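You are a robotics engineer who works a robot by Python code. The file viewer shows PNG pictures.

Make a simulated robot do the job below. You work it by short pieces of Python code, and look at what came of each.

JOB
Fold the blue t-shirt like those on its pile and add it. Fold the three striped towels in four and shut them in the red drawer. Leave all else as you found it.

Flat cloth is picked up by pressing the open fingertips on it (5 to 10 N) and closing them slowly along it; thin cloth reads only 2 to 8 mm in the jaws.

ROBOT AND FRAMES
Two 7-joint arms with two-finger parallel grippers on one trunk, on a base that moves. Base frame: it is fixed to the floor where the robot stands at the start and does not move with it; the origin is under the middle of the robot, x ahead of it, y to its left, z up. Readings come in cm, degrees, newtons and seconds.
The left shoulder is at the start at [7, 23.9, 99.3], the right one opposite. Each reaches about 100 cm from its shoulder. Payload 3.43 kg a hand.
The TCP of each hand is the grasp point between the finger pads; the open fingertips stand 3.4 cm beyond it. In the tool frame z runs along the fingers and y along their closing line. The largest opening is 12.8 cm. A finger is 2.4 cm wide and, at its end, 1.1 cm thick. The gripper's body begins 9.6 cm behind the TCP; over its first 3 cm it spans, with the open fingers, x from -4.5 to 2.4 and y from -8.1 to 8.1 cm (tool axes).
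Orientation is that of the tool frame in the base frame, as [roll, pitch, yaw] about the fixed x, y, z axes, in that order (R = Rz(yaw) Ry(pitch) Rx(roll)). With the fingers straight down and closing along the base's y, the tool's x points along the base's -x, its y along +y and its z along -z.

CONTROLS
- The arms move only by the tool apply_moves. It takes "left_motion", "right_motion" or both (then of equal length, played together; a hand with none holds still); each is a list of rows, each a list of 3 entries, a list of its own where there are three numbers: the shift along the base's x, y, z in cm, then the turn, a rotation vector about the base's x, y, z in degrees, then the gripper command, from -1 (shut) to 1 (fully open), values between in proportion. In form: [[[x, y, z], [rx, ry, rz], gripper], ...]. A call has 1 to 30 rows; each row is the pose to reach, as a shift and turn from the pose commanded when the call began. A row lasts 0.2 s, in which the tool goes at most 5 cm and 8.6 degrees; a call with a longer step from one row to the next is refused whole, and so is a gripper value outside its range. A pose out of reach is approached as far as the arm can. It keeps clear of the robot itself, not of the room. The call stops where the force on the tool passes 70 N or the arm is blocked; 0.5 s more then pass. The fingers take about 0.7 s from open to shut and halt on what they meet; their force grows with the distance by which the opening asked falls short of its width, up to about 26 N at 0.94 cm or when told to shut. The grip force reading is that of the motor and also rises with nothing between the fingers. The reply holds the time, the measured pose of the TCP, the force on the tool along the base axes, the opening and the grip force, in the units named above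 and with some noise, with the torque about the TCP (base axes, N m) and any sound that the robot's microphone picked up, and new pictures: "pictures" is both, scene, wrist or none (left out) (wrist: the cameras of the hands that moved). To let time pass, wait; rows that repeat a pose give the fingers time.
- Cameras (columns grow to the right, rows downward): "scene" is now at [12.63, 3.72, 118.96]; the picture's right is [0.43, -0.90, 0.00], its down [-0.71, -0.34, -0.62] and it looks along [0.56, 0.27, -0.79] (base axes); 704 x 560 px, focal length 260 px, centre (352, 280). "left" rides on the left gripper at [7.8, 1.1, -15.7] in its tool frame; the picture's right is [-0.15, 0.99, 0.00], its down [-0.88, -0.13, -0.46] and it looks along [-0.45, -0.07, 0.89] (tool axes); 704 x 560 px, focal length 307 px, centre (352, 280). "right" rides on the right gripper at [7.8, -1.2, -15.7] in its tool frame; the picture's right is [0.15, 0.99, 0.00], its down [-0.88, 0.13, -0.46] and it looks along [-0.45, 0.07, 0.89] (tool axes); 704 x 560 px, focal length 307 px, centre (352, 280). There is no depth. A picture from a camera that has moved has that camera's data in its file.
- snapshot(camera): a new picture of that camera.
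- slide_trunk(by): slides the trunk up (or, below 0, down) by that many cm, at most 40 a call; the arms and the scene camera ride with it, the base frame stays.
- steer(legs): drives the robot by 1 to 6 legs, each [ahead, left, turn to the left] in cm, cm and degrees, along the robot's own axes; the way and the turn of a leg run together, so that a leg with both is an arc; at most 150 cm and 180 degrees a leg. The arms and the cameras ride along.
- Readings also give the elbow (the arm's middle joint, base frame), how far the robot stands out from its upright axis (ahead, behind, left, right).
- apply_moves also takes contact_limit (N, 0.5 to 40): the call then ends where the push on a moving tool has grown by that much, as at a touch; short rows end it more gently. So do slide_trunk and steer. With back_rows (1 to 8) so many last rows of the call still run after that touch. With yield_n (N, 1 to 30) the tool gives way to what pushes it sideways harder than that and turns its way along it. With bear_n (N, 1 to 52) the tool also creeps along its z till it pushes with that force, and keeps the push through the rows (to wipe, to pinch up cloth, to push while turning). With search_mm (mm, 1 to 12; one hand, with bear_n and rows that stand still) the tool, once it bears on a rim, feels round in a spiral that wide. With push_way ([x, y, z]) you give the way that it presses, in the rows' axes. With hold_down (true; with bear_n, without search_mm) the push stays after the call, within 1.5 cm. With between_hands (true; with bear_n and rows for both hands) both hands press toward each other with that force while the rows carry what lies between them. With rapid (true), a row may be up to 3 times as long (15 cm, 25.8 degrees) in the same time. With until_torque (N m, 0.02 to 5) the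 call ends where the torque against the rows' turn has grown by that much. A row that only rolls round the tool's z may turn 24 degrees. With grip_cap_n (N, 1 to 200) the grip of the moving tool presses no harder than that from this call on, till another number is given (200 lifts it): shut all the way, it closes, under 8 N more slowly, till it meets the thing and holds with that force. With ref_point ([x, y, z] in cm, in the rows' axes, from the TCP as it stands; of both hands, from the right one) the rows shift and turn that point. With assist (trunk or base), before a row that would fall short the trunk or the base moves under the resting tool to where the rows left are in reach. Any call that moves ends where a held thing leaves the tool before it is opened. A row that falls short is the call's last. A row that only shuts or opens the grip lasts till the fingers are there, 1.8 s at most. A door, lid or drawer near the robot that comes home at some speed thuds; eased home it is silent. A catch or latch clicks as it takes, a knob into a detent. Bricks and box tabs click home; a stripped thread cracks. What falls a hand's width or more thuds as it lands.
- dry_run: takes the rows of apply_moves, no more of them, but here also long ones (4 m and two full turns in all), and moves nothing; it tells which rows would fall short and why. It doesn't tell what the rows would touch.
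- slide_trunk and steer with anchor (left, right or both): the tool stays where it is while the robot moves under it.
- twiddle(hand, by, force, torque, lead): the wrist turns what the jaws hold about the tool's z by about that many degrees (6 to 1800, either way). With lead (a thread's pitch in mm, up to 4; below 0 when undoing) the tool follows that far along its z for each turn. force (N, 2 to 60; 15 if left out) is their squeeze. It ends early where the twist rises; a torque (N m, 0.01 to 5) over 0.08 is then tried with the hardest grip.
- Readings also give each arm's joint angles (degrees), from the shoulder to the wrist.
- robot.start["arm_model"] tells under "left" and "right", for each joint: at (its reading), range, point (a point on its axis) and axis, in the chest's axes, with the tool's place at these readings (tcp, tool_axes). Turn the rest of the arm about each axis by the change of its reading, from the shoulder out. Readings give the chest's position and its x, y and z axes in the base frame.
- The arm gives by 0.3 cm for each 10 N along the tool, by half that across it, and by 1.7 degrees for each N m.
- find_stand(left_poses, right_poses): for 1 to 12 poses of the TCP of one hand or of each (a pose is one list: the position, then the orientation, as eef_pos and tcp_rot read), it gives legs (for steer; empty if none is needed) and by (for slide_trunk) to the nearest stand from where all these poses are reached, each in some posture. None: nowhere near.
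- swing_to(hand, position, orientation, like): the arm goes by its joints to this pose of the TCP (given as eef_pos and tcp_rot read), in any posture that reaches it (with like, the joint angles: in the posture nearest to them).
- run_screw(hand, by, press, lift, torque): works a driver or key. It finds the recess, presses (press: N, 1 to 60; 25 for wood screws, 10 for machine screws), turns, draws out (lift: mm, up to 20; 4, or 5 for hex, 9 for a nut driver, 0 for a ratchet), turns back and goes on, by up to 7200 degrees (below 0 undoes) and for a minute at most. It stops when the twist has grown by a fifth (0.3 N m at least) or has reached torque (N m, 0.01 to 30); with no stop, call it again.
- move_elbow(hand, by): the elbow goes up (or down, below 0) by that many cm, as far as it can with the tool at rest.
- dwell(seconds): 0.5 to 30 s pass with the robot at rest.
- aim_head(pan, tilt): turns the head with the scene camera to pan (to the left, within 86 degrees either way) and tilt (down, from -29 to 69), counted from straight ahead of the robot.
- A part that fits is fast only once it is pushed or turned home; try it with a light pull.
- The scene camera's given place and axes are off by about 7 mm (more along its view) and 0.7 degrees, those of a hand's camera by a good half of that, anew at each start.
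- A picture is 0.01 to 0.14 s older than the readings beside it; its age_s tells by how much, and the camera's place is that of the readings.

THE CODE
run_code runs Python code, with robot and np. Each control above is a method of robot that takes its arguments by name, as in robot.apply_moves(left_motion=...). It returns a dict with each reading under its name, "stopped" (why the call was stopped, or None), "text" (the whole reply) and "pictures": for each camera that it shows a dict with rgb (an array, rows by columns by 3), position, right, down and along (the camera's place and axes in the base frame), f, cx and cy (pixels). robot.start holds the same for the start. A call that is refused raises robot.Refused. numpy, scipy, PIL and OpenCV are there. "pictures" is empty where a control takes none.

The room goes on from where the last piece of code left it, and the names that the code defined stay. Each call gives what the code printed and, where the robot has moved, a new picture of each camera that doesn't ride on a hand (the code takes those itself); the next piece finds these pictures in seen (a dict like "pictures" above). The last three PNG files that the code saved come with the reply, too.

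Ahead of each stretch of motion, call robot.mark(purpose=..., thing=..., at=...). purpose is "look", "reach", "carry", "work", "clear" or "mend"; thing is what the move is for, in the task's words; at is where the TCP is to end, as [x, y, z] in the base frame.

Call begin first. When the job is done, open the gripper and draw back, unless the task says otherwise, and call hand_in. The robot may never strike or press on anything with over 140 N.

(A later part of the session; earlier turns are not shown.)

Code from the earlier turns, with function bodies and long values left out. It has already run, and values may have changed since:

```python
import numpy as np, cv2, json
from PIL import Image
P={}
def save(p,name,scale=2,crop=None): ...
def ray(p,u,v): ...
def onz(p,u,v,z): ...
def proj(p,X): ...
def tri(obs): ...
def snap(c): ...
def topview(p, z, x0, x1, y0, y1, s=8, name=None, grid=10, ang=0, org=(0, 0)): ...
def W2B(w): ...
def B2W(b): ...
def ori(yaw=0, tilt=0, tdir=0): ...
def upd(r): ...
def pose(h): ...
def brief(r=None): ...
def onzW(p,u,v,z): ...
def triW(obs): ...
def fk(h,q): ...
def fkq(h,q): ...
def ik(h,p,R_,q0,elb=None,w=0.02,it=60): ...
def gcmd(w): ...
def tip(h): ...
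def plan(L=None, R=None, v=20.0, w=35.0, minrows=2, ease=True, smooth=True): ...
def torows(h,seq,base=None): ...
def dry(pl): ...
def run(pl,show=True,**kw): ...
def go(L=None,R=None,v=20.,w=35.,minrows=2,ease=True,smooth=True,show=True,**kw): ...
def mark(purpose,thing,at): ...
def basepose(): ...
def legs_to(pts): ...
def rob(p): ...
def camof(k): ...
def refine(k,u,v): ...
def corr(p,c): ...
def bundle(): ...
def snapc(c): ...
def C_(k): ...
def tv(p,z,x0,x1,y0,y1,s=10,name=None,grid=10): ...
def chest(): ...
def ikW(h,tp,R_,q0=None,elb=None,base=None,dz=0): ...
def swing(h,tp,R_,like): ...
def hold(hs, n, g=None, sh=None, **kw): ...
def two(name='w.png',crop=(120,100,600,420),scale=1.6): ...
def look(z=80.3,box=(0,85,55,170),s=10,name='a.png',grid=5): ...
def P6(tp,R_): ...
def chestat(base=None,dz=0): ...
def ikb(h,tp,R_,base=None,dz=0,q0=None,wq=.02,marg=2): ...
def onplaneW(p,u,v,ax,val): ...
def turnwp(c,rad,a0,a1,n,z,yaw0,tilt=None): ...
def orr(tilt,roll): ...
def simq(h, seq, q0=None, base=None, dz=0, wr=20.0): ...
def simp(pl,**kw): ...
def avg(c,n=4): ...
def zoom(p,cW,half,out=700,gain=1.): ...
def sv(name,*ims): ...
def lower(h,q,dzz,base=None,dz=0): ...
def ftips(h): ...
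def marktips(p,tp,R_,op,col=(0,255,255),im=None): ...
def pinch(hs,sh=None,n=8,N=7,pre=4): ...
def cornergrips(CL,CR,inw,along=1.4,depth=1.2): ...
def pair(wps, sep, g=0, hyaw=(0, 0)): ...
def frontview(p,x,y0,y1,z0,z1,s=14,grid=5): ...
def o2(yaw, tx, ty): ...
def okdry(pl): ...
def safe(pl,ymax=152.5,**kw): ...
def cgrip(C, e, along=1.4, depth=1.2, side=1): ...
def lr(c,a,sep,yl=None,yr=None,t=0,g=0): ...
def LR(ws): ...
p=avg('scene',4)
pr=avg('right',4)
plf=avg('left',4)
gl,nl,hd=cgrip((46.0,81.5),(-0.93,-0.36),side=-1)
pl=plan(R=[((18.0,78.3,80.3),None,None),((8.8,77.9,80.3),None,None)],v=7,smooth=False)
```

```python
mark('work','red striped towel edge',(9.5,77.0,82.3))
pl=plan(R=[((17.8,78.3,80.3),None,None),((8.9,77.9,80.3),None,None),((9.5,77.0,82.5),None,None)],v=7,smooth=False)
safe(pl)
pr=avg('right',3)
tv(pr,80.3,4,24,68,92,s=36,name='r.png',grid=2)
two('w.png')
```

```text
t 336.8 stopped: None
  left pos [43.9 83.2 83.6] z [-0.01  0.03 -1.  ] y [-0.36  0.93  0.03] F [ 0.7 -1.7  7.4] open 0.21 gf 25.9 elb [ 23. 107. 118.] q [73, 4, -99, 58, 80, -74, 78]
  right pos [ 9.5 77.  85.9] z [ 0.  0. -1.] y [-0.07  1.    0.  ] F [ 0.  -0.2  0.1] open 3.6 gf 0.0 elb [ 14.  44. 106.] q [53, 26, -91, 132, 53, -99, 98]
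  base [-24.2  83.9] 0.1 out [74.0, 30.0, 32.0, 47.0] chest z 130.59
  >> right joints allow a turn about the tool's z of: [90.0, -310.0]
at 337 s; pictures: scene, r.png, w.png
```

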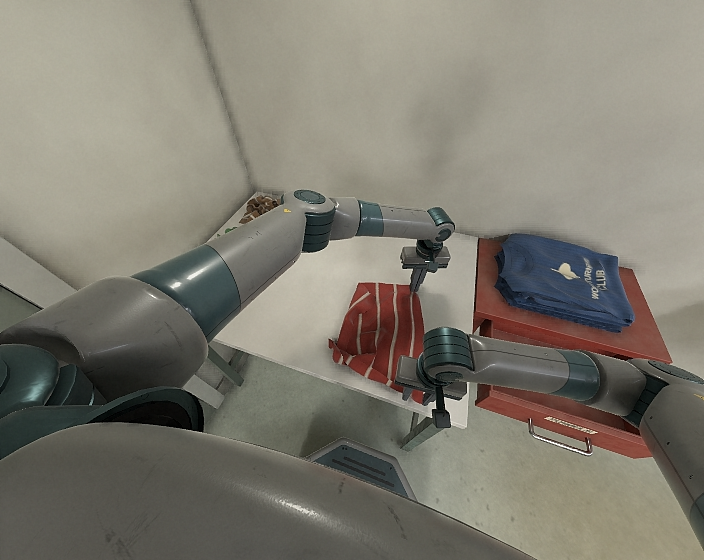

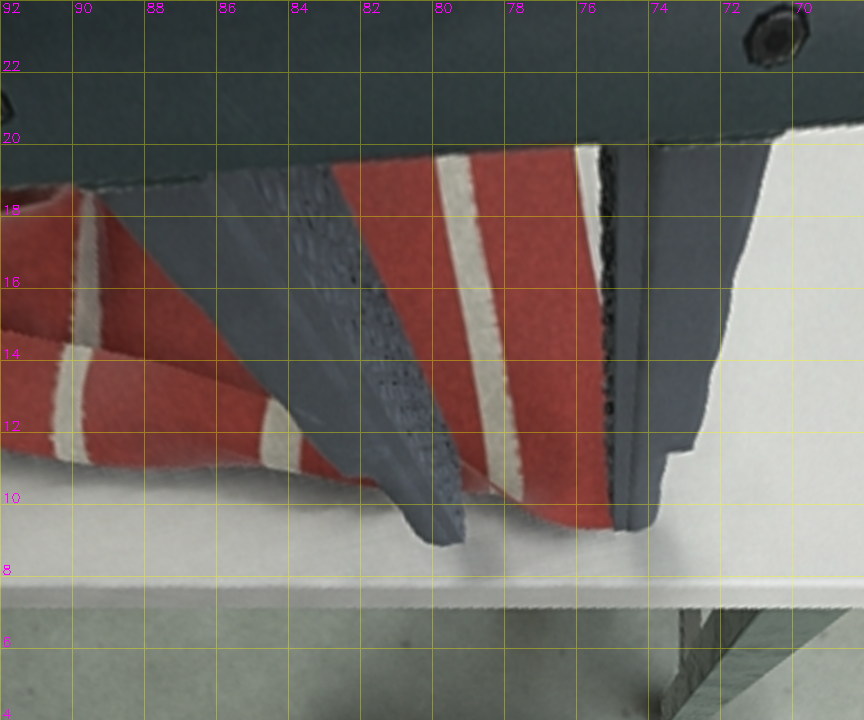

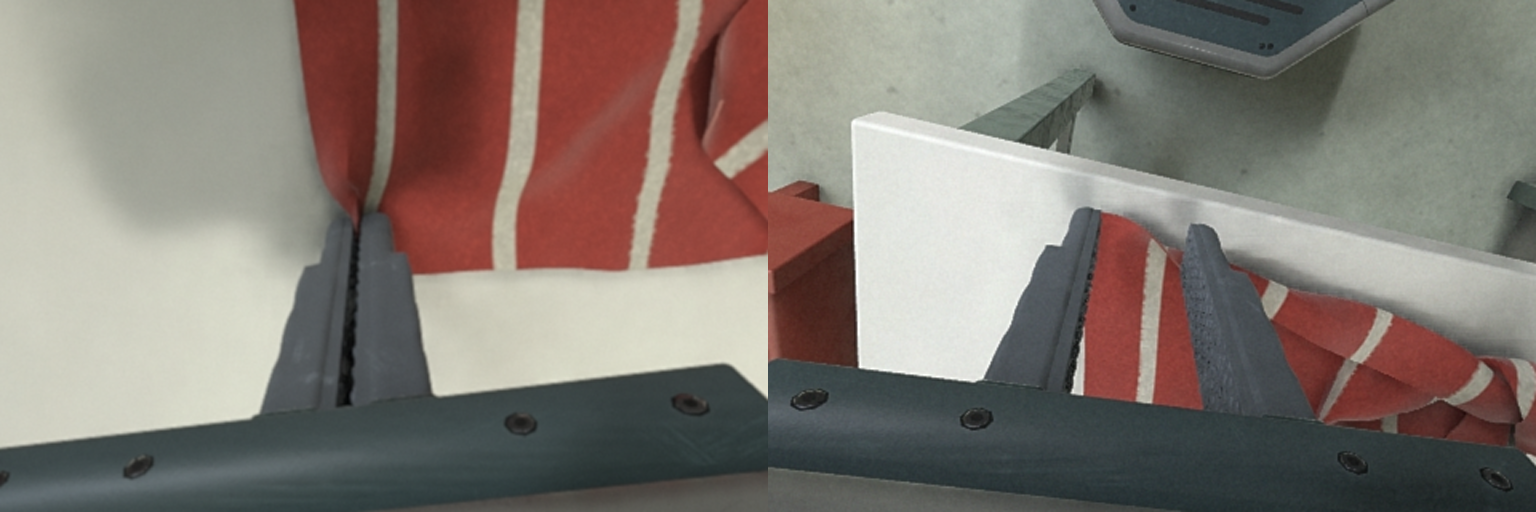

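```python
gr,nr,hd=cgrip((9.2,74.4),(0.985,0.174),along=2.0,side=1)
print(gr,hd)
mark('reach','red striped towel corner',(gr[0],gr[1],80.2))
pl=plan(R=[((gr[0]+2.2,gr[1]+.35,81.6),ori(hd-90,2,hd),3.6),((gr[0]+1.2,gr[1]+.2,80.7),None,None),((gr[0],gr[1],80.6),None,None)],v=7)
safe(pl,show=False)
r=pinch(['right'],sh={'right':nr*1.3},N=7)
brief()
two('w.png')
```

```text
[10.96075899 75.92961688  0.        ] 100.01793447433239
touch {'right': [10.95, 75.95, 80.13]} {'right': [-1.0, -1.4, 10.1]}
t 342.1 stopped: None
  left pos [43.9 83.2 83.6] z [-0.01  0.03 -1.  ] y [-0.36  0.93  0.03] F [ 0.4 -1.5  7.1] open 0.21 gf 25.6 elb [ 23. 107. 118.] q [73, 4, -99, 58, 80, -74, 78]
  right pos [10.8 77.1 83.6] z [-0.    0.03 -1.  ] y [-0.17  0.98  0.03] F [ 0.7 -2.5  7.4] open 0.33 gf 4.1 elb [ 13.  43. 106.] q [52, 28, -92, 128, 51, -93, 90]
  base [-24.2  83.9] 0.1 out [74.0, 30.0, 32.0, 48.0] chest z 130.64
  >> right joints allow a turn about the tool's z of: [100.0, -300.0]
at 342 s; pictures: scene, w.png
```

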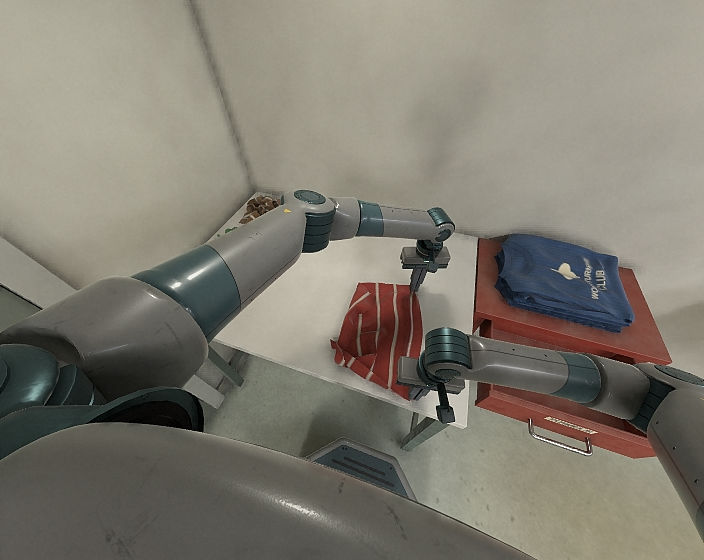

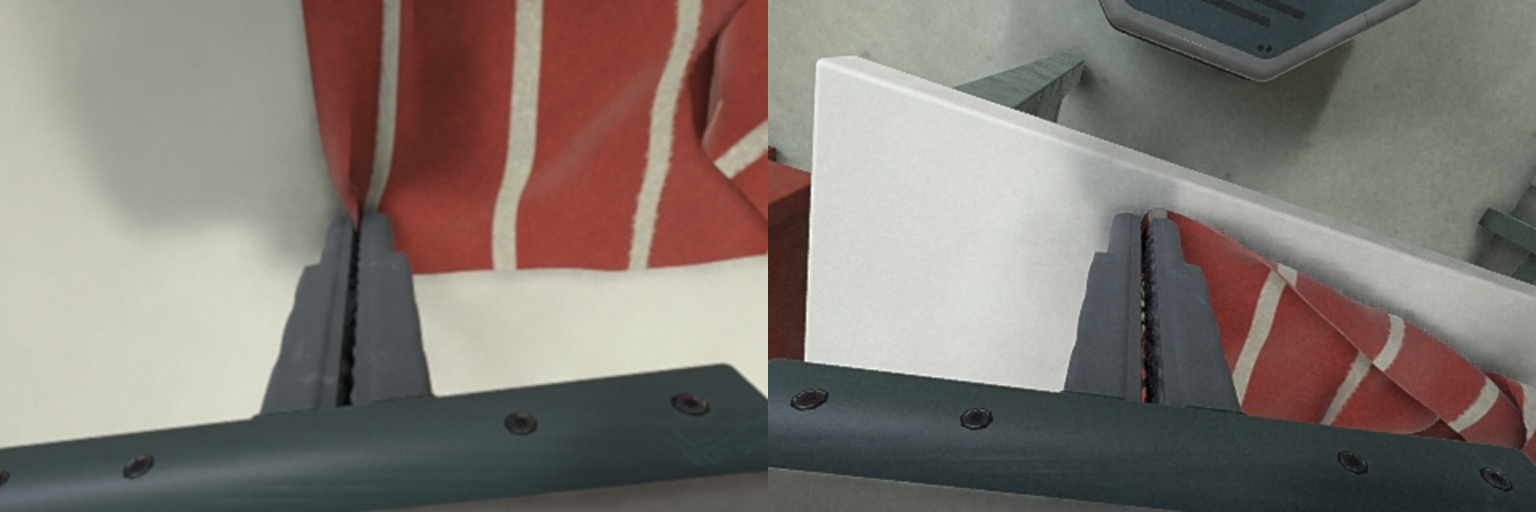

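```python
mark('work','red striped towel',(44,113.2,113))
sep=34.4
ws=[lr((28.5,81.5,87),16,33.9,yl=24,yr=15),lr((34,88,101),45,sep,yl=48,yr=45),lr((41,94,111),78,sep),lr((44,96,113),90,sep)]
pl=plan(**LR(ws),v=20,w=35)
simp(pl);print(len(pl['left']))
safe(pl)
P['s']=avg('scene',2)
Image.fromarray(zoom(P['s'],(44,96,98),110,800)).save('z.png')
two('w.png',crop=(0,0,704,560),scale=1.1)
```

```text
SIM left end q [ 98.  41. -89.  81.  95. -97. 131.] elb [ 17. 133. 136.] elb ymax 133.0 zmin 118.0 err 0.0 margin [72. 28. 49. 57. 69. 18. 41.]
SIM right end q [  91.   14.  -77.   74.   87. -103.  -30.] elb [ 25.  52. 132.] elb ymax 52.0 zmin 107.0 err 0.0 margin [79. 37. 55. 12. 75. 11. 83.]
16
t 346.8 stopped: None
  left pos [ 44.  113.3 116.1] z [-0.01 -0.   -1.  ] y [-1.    0.    0.01] F [ 0.1 -0.8 -0.6] open 0.21 gf 26.2 elb [ 16. 133. 136.] q [98, 41, -89, 82, 96, -97, 132]
  right pos [ 44.1  78.9 116.1] z [-0.   -0.01 -1.  ] y [-1.  0.  0.] F [-0.1  0.7  0. ] open 0.36 gf 3.7 elb [ 24.  52. 133.] q [93, 15, -79, 75, 90, -102, -29]
  base [-24.2  83.9] 0.1 out [75.0, 30.0, 57.0, 40.0] chest z 130.64
  >> left joints allow a turn about the tool's z of: [300.0, -40.0]
  >> right joints allow a turn about the tool's z of: [200.0, -140.0]
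at 347 s; pictures: scene, z.png, w.png
```

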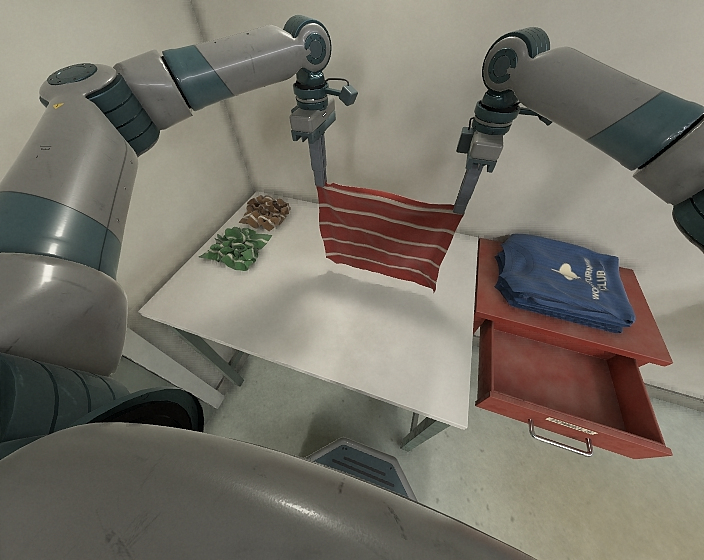

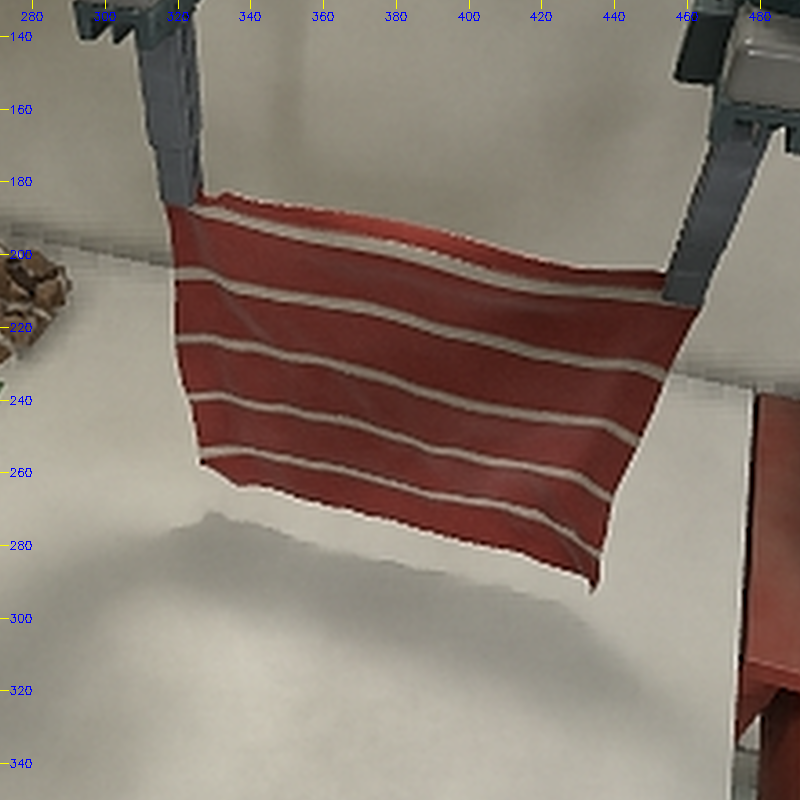

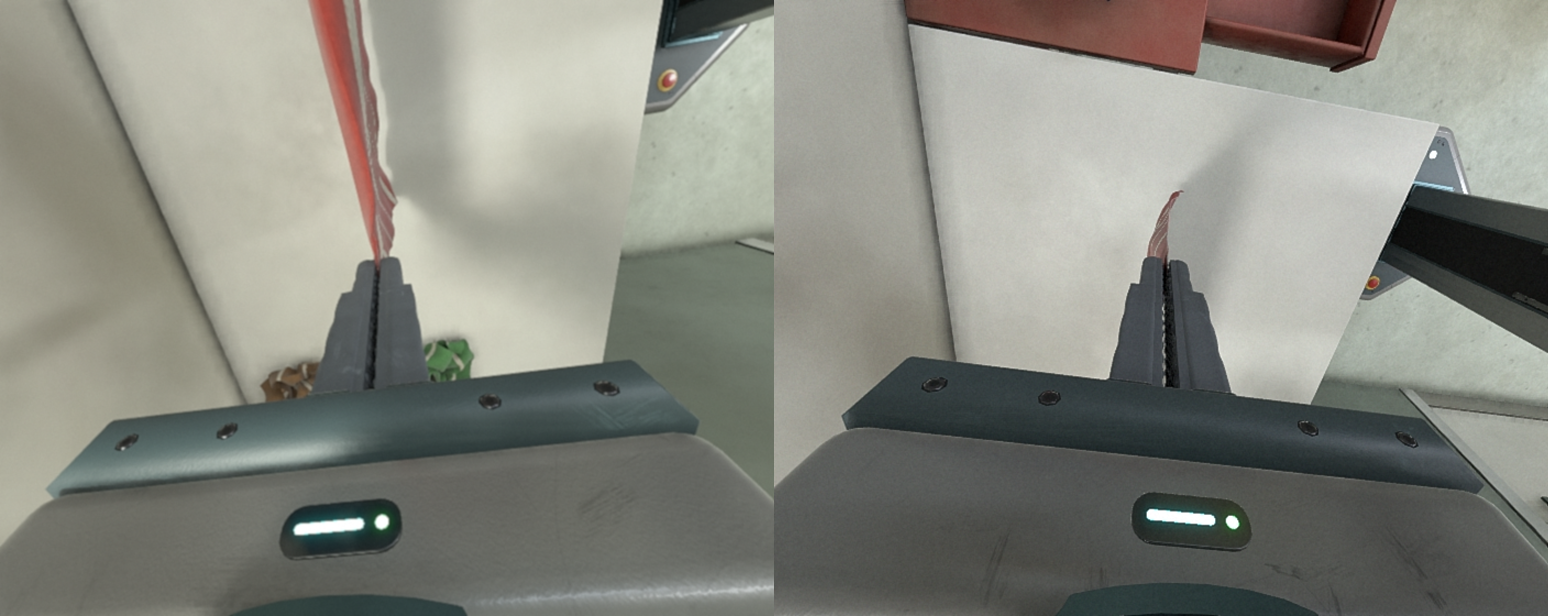

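```python
P['s']=avg('scene',5);P['l']=avg('left',5);P['r']=avg('right',5)
sv('z.png',zoom(P['s'],(43,113,85),25,600,1.3),zoom(P['l'],(43,112,85),40,600,1.2),zoom(P['r'],(43,79,85),40,600,1.2))
im=frontview(P['s'],44,70,122,78,118)
print(type(im))
if im is not None: Image.fromarray(im).save('f.png')
```

```text
<class 'numpy.ndarray'>
at 347 s; pictures: z.png, f.png
```

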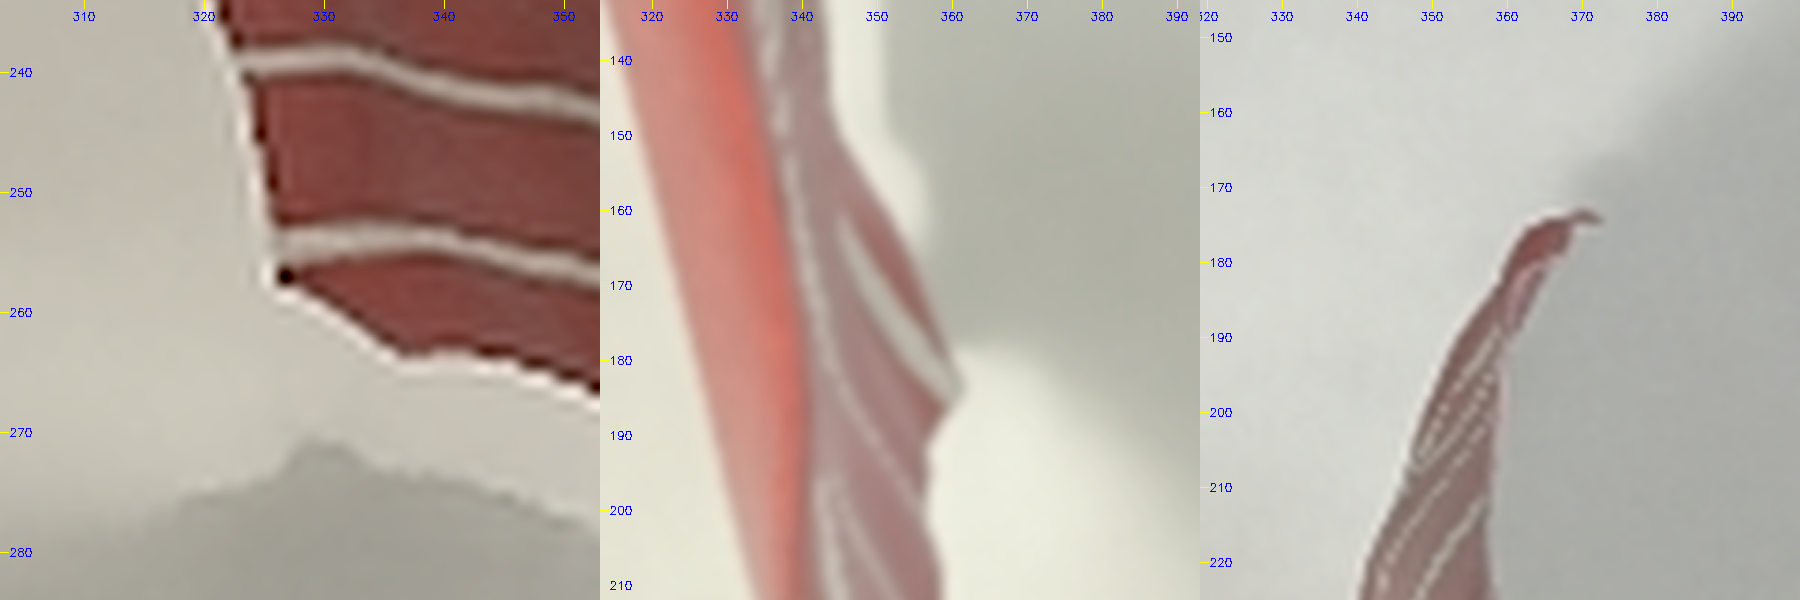

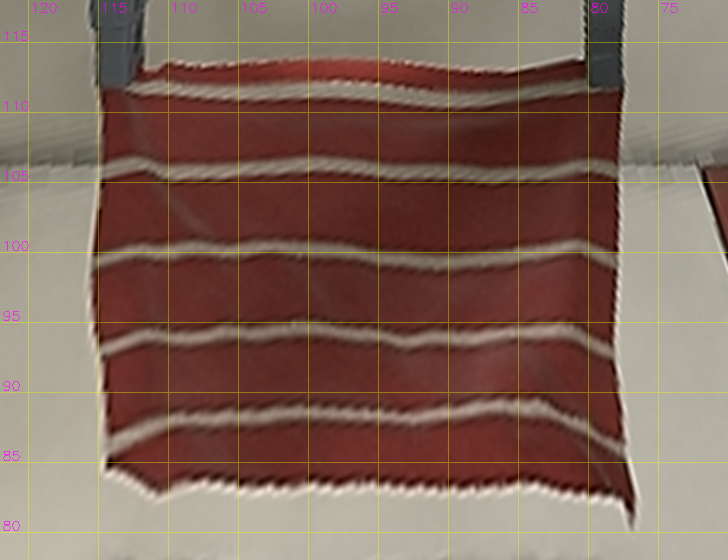

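```python
mark('work','red striped towel',(25,113.2,94.3))
ws=[lr((43.5,96,109.3),90,sep),lr((38.5,96,104.6),90,sep),lr((32,96,99.4),90,sep),lr((25.2,96,94.5),90,sep)]
pl=plan(**LR(ws),v=14)
simp(pl)
safe(pl,show=False)
P['s']=avg('scene',4)
tv(P['s'],80.3,15,55,70,122,s=18,name='a.png',grid=5)
two('w.png',crop=(0,0,704,560),scale=1.1)
```

```text
SIM left end q [ 83.  57. -96. 121.  80. -81. 155.] elb [  8. 142. 127.] elb ymax 142.0 zmin 127.0 err 0.0 margin [73. 64. 51. 23. 69. 19. 17.]
SIM right end q [ 76.  24. -87. 114.  77. -92.  -0.] elb [ 22.  45. 121.] elb ymax 52.0 zmin 121.0 err 0.0 margin [ 78.  38.  60.  30.  75.  14. 142.]
at 350 s; pictures: scene, a.png, w.png
```

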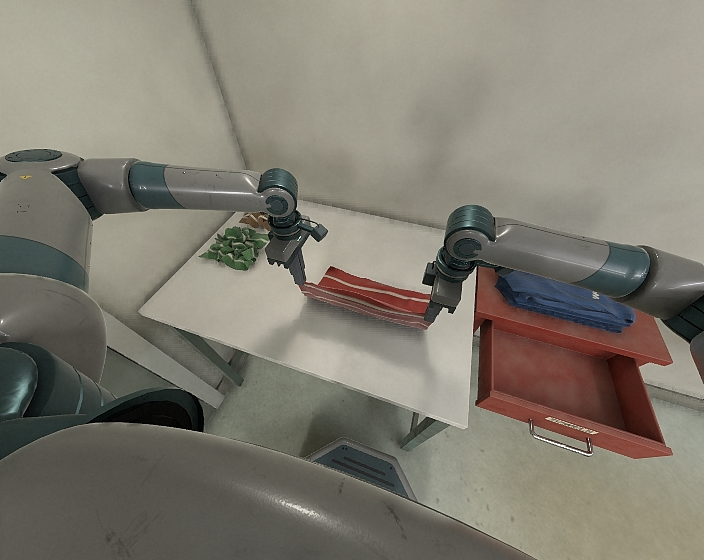

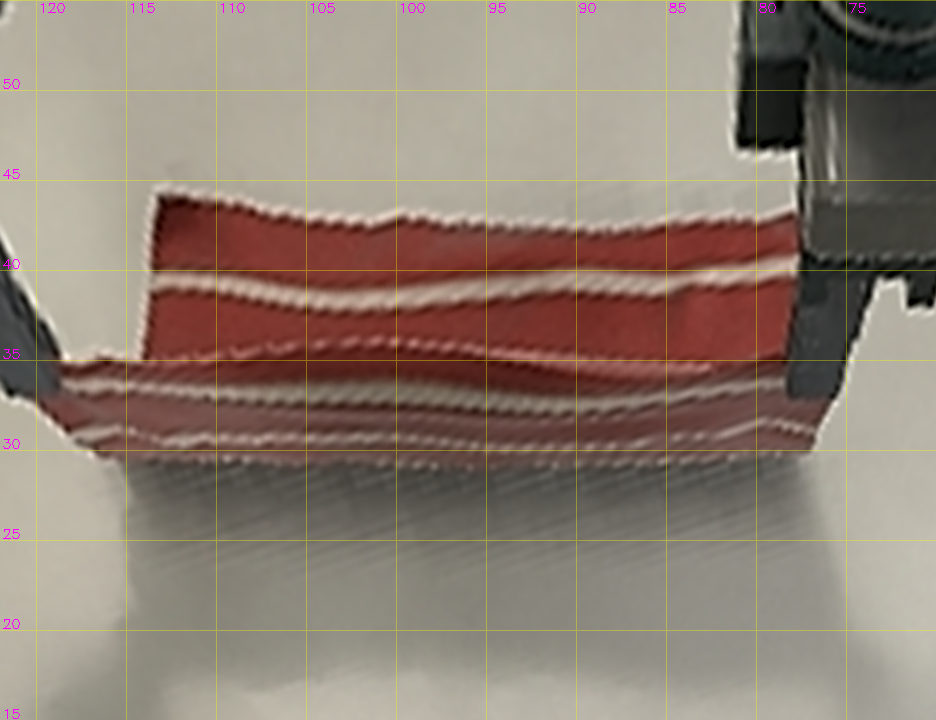

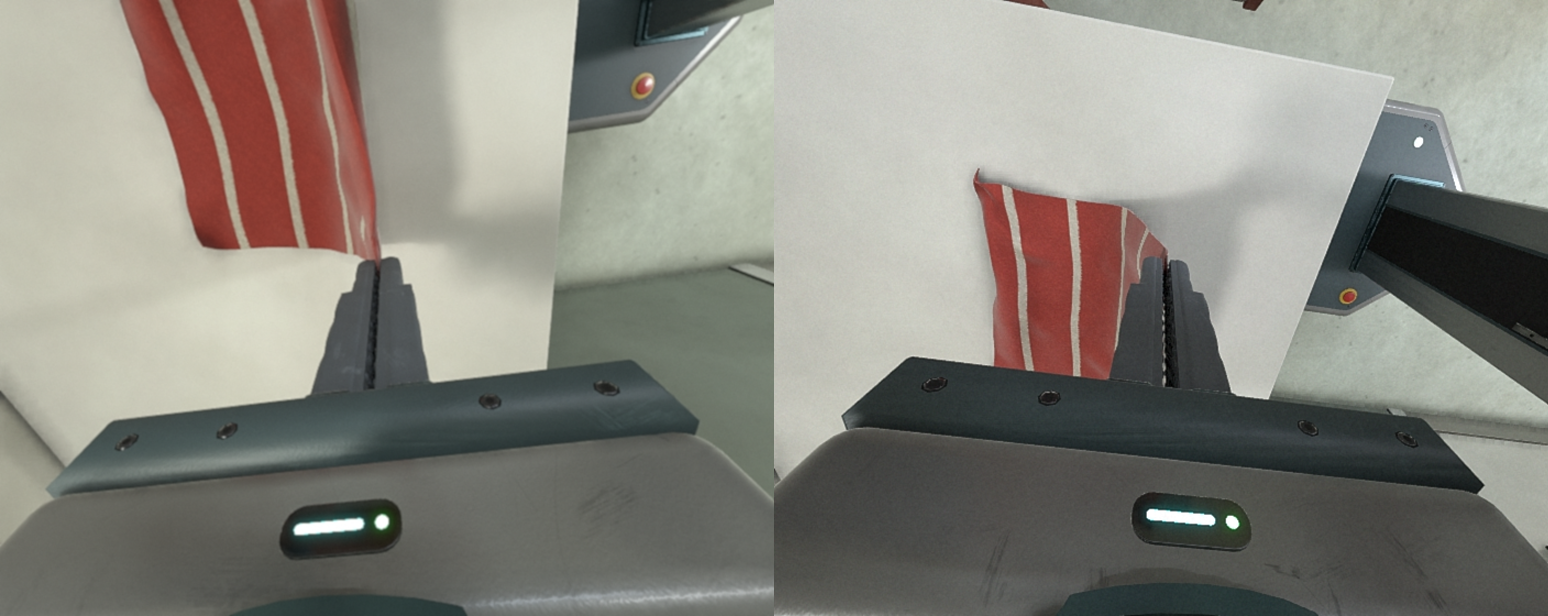

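```python
P['l']=avg('left',3);P['r']=avg('right',3)
tv(P['l'],80.3,22,50,92,120,s=25,name='l.png',grid=2)
tv(P['r'],80.3,22,50,70,98,s=25,name='r.png',grid=2)
print(tip('left'),tip('right'))
```

```text
[ 25.11659247 113.17555258  94.58002589] [25.18509607 78.76333033 94.56005178]
at 350 s; pictures: l.png, r.png
```

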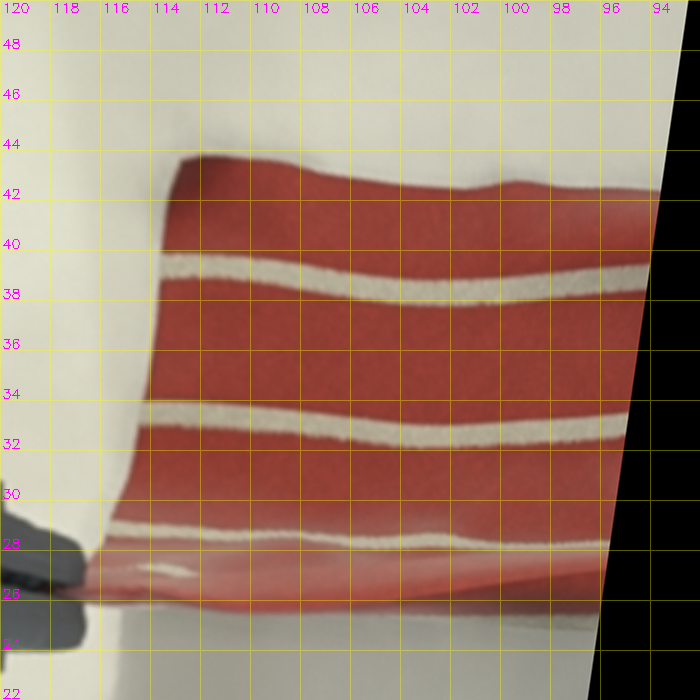

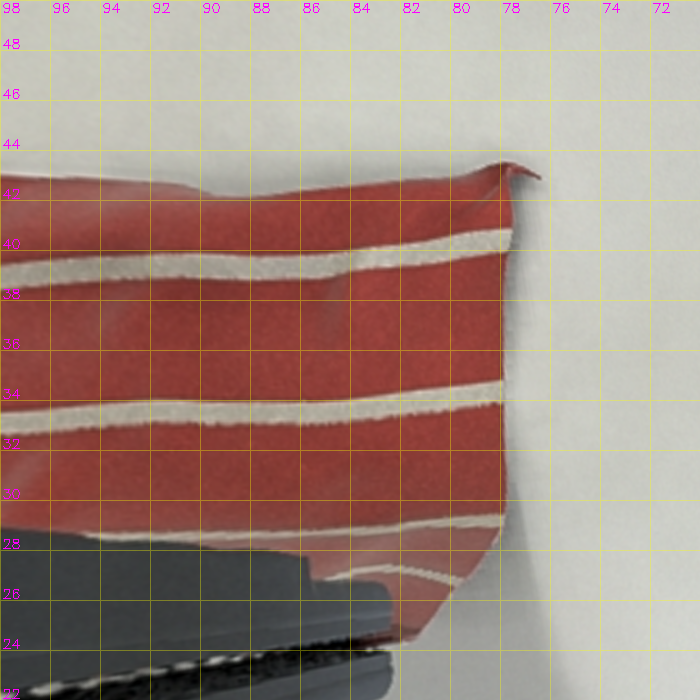

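```python
mark('work','red striped towel',(40.3,112.7,81.8))
ws=[lr((30.5,95.9,92.7),90.3,34.3),lr((37,95.8,88.0),90.7,34.2),lr((40.6,95.7,81.8),91,34.2)]
pl=plan(**LR(ws),v=12)
safe(pl,show=False)
mark('clear','red striped towel',(41,112.7,88))
ws=[lr((41.0,95.7,81.9),91,34.2,g=3.6),lr((41.3,95.7,88),91,34.2,g=3.6)]
pl=plan(**LR(ws),v=10,smooth=False)
safe(pl)
P['s']=avg('scene',4)
tv(P['s'],80.6,15,55,70,122,s=18,name='a.png',grid=5)
two('w.png',crop=(0,0,704,560),scale=1.1)
```

```text
t 355.2 stopped: None
  left pos [ 41.  112.8  91.4] z [ 0.   -0.01 -1.  ] y [-1.   -0.02 -0.  ] F [-0.3  0.1 -0.4] open 3.6 gf 0.0 elb [ 15. 134. 124.] q [79, 42, -96, 87, 82, -76, 137]
  right pos [41.6 78.7 91.4] z [-0. -0. -1.] y [-1.   -0.02  0.  ] F [ 0.2 -0.5 -0.1] open 3.57 gf 0.1 elb [ 23.  51. 119.] q [74, 17, -87, 78, 75, -85, -29]
  base [-24.2  83.9] 0.1 out [73.0, 30.0, 58.0, 40.0] chest z 130.61
  >> left joints allow a turn about the tool's z of: [310.0, -30.0]
  >> right joints allow a turn about the tool's z of: [220.0, -140.0]
at 355 s; pictures: scene, a.png, w.png
```

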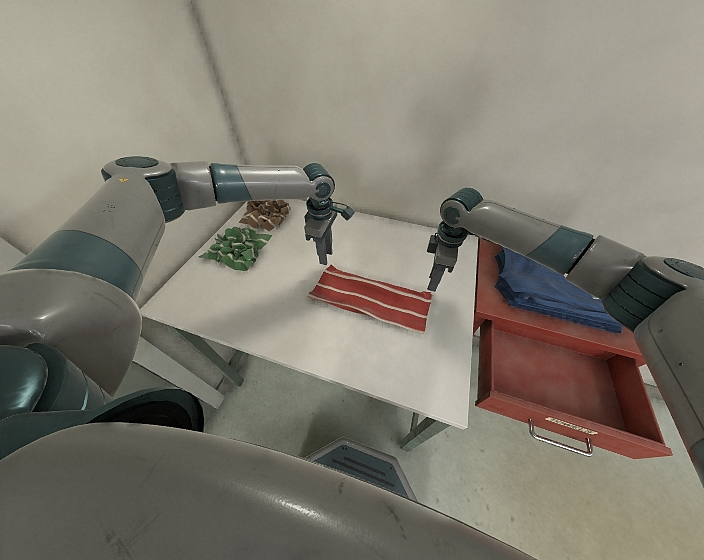

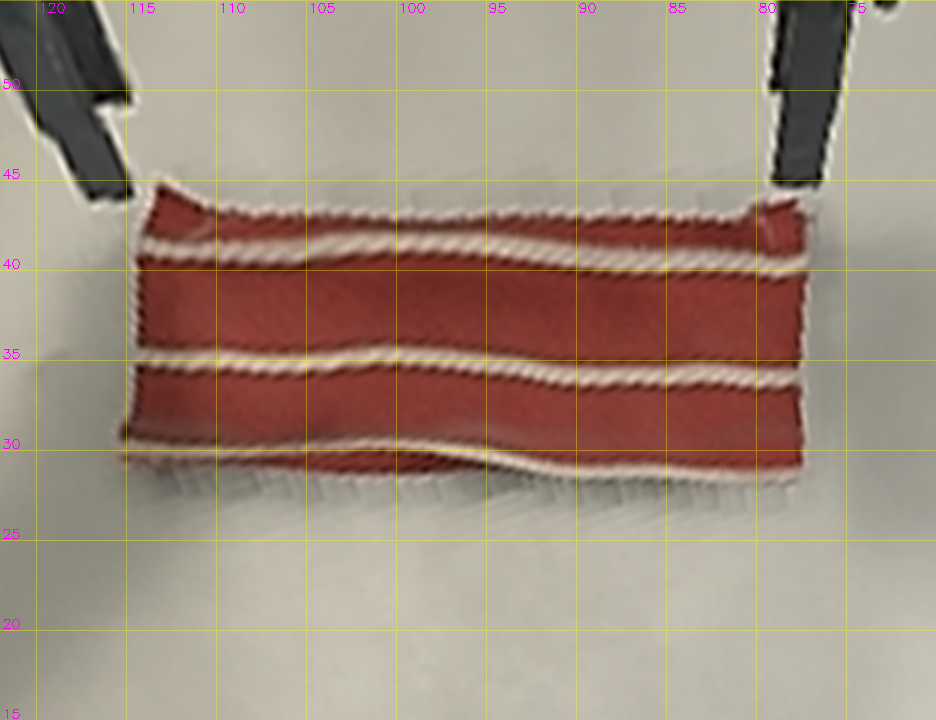

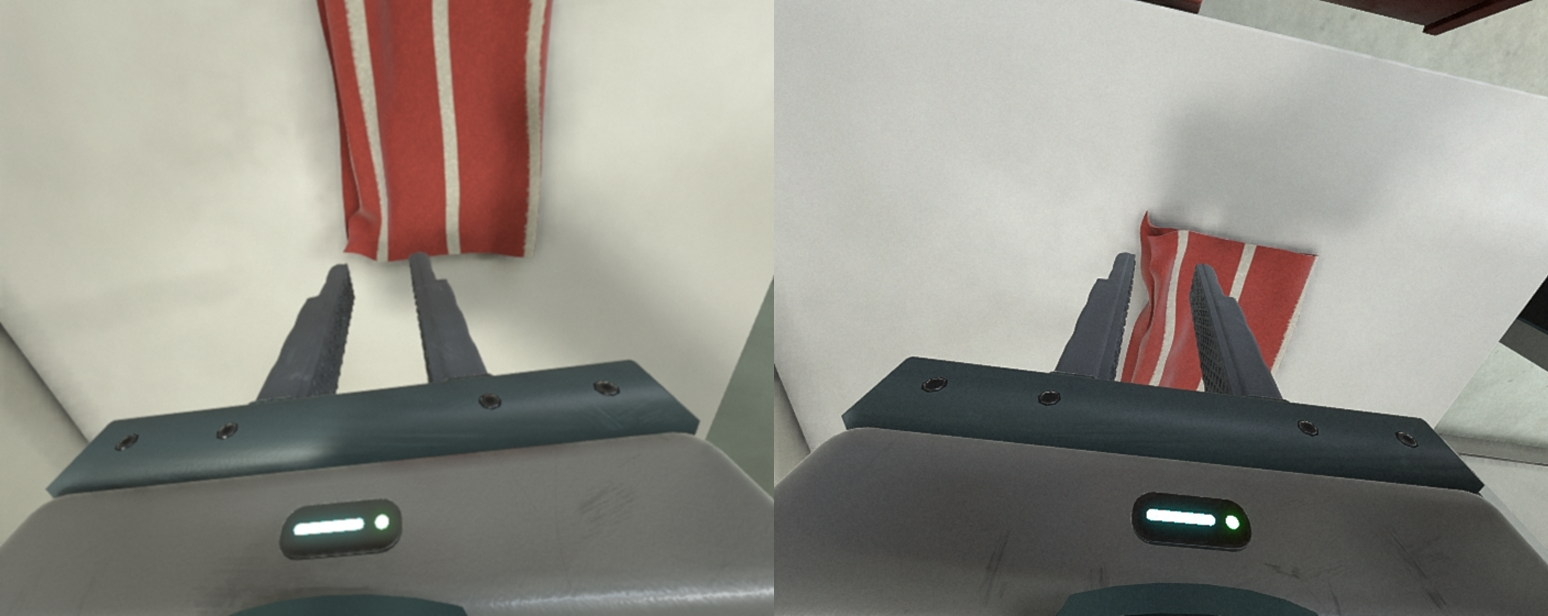

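```python
P['r']=avg('right',4);P['l']=avg('left',4)
tv(P['r'],80.6,24,48,70,90,s=36,name='r.png',grid=2)
sv('z.png',zoom(P['r'],(42,78,80.6),50,700,1.2),zoom(P['l'],(42,113,80.6),50,700,1.2))
pl=plan(L=[((41.5,97,92),o2(45,-2,2),3.6),((41.0,79.0,84),o2(0,-4,5),3.6),((41.0,79.0,81.3),None,None)],R=[((29.5,77,91),o2(30,10,3),3.6),((29.6,79.0,84),o2(0,15,5),3.6),((29.6,79.0,81.5),None,None)],v=20,w=50)
simp(pl);print(len(pl['left']),okdry(pl))
```

```text
SIM left end q [  74.   -3. -101.   53.   84.  -79.   59.] elb [ 23. 102. 118.] elb ymax 134.0 zmin 118.0 err 0.0 margin [87. 20. 46. 51. 78. 32. 37.]
SIM right end q [ 53.  26. -81. 111.  42. -87.  82.] elb [ 15.  44. 107.] elb ymax 50.0 zmin 107.0 err 0.0 margin [96. 40. 60. 28. 89. 23. 90.]
17 True
at 355 s; pictures: scene, r.png, z.png
```

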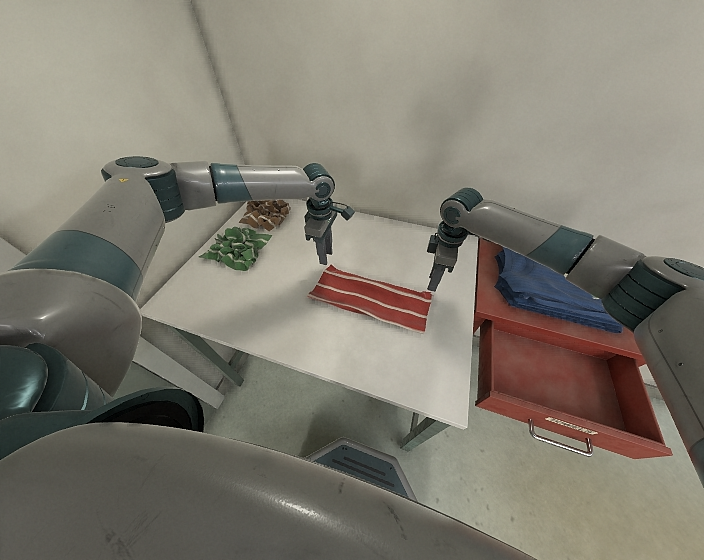

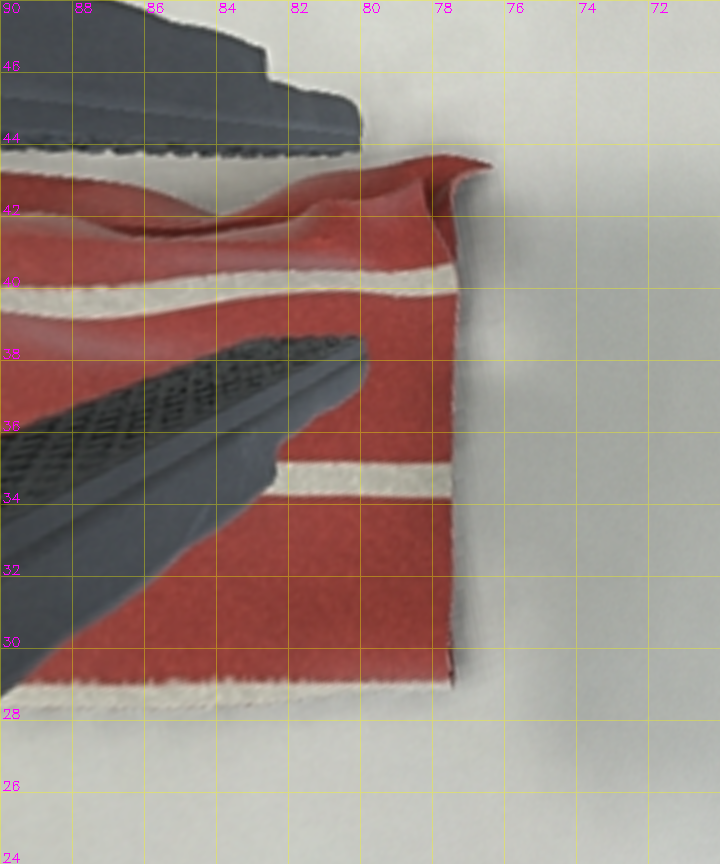

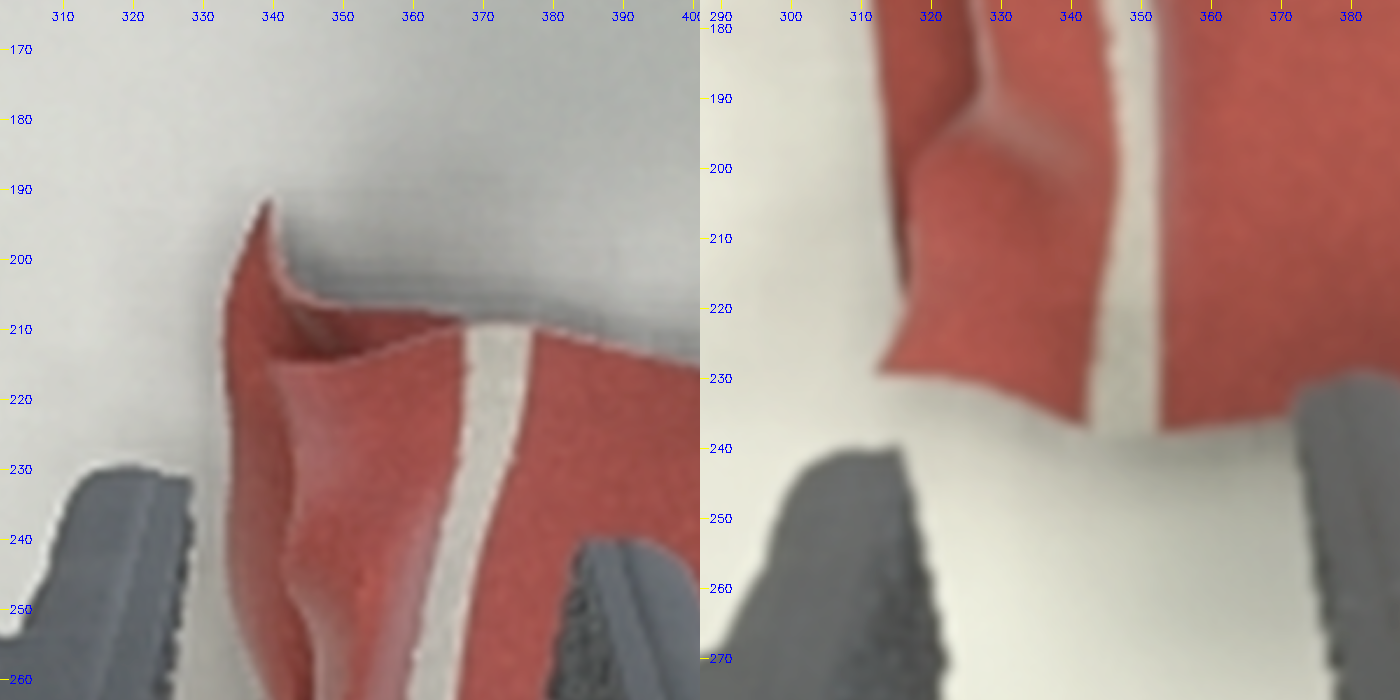

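```python
mark('reach','red striped towel end',(40.9,78.5,80.4))
pl=plan(L=[((41.5,97,91),o2(45,-2,2),3.6),((40.9,79.0,84.5),o2(0,-4,5),3.6),((40.9,78.5,81.3),None,None)],R=[((28.5,77,90),o2(30,12,3),3.6),((29.2,78.4,84.5),o2(0,15,5),3.6),((29.4,78.5,81.6),None,None)],v=20,w=50)
safe(pl,show=False)
two('w0.png')
r=pinch(['left','right'],sh={'left':np.array([0,1.3,0]),'right':np.array([0,1.3,0])},N=8)
brief()
two('w.png')
```

```text
touch {'left': [40.81, 78.55, 80.33], 'right': [29.67, 78.55, 80.59]} {'left': [0.3, 0.5, 6.3], 'right': [-2.8, -2.3, 6.4]}
t 363.9 stopped: None
  left pos [41.  79.4 83.7] z [-0.06  0.08 -0.99] y [0.   1.   0.08] F [-0.8 -2.6  7.7] open 0.21 gf 7.1 elb [ 23. 103. 118.] q [73, -1, -100, 55, 82, -79, 59]
  right pos [29.  79.6 83.8] z [ 0.27  0.08 -0.96] y [0.01 1.   0.09] F [ 1.  -3.4  7.9] open 0.21 gf 26.5 elb [ 14.  45. 106.] q [52, 25, -81, 110, 40, -86, 82]
  base [-24.2  83.9] 0.1 out [73.0, 30.0, 30.0, 46.0] chest z 130.6
  >> left joints allow a turn about the tool's z of: [230.0, -110.0]
  >> right joints allow a turn about the tool's z of: [150.0, -300.0]
at 364 s; pictures: scene, w0.png, w.png
```

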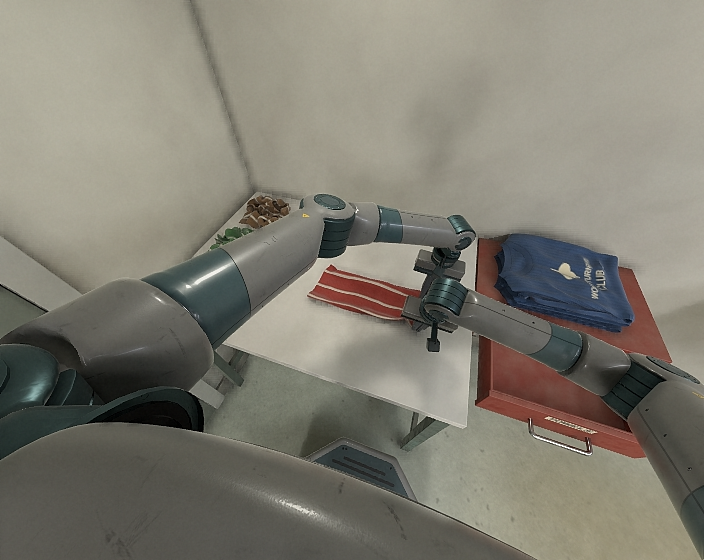

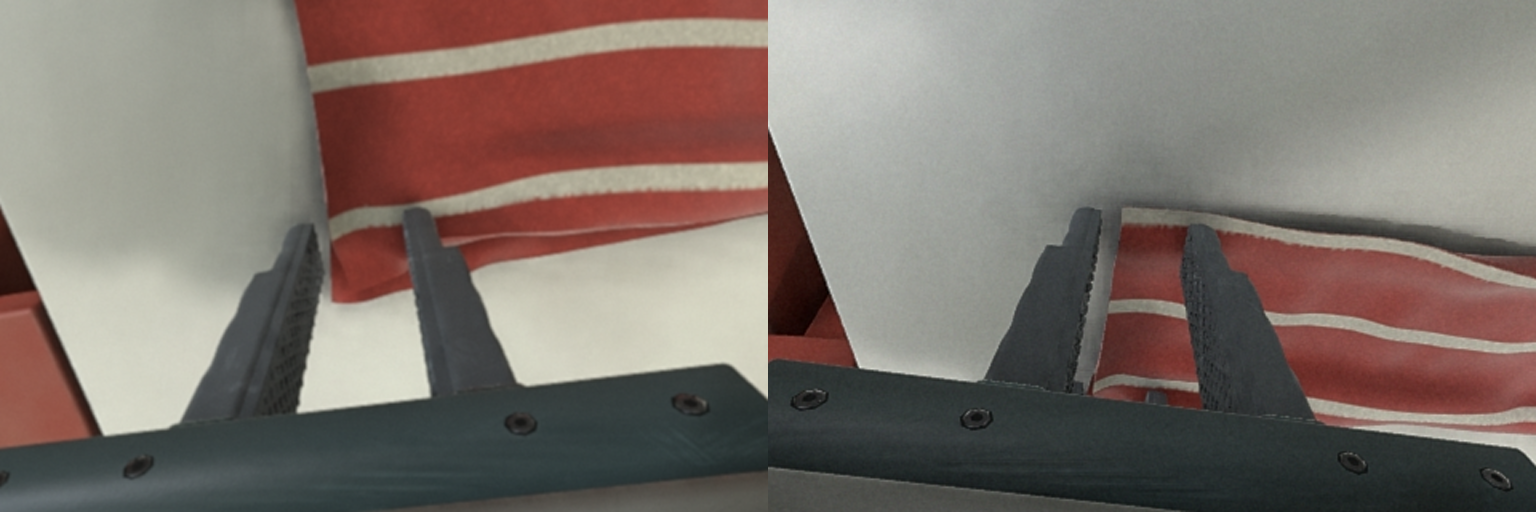

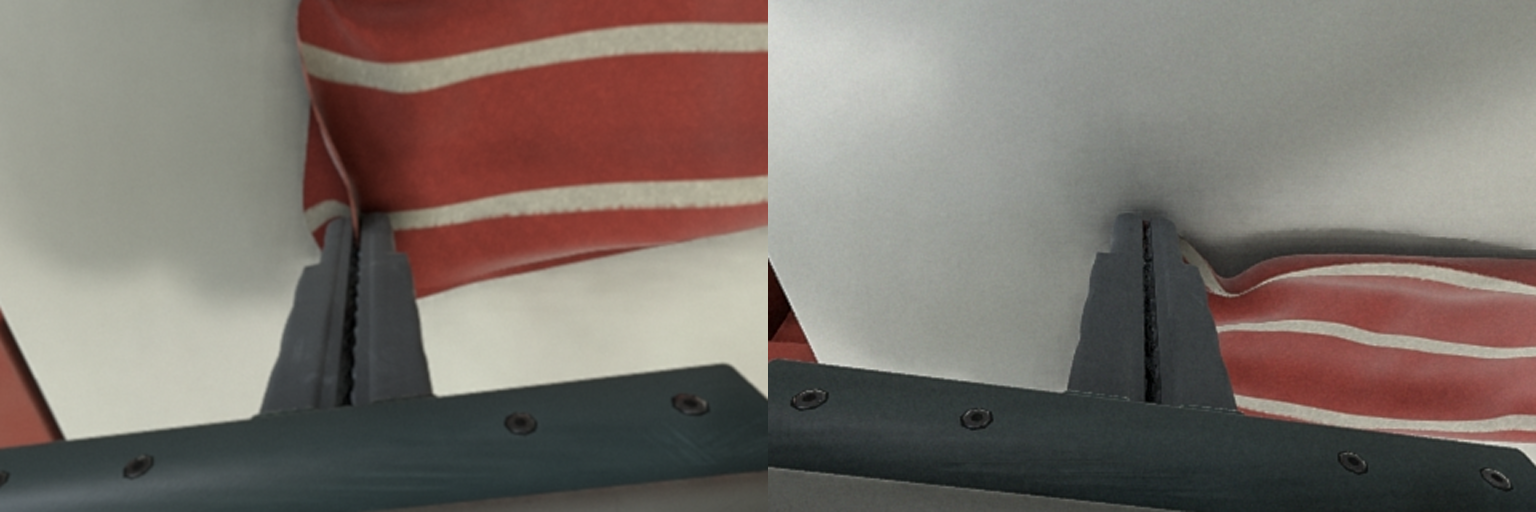

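```python
P['r']=avg('right',4);P['l']=avg('left',4)
sv('z.png',zoom(P['l'],(39,79.5,80.6),90,800,1.3),zoom(P['r'],(30,80,80.6),90,800,1.3))
tv(P['l'],80.3,26,48,70,90,s=36,name='l.png',grid=2)
print(tip('left'),tip('right'))
```

```text
[40.78909182 79.71573856 80.35898632] [29.88174854 79.84292398 80.57141064]
at 364 s; pictures: z.png, l.png
```

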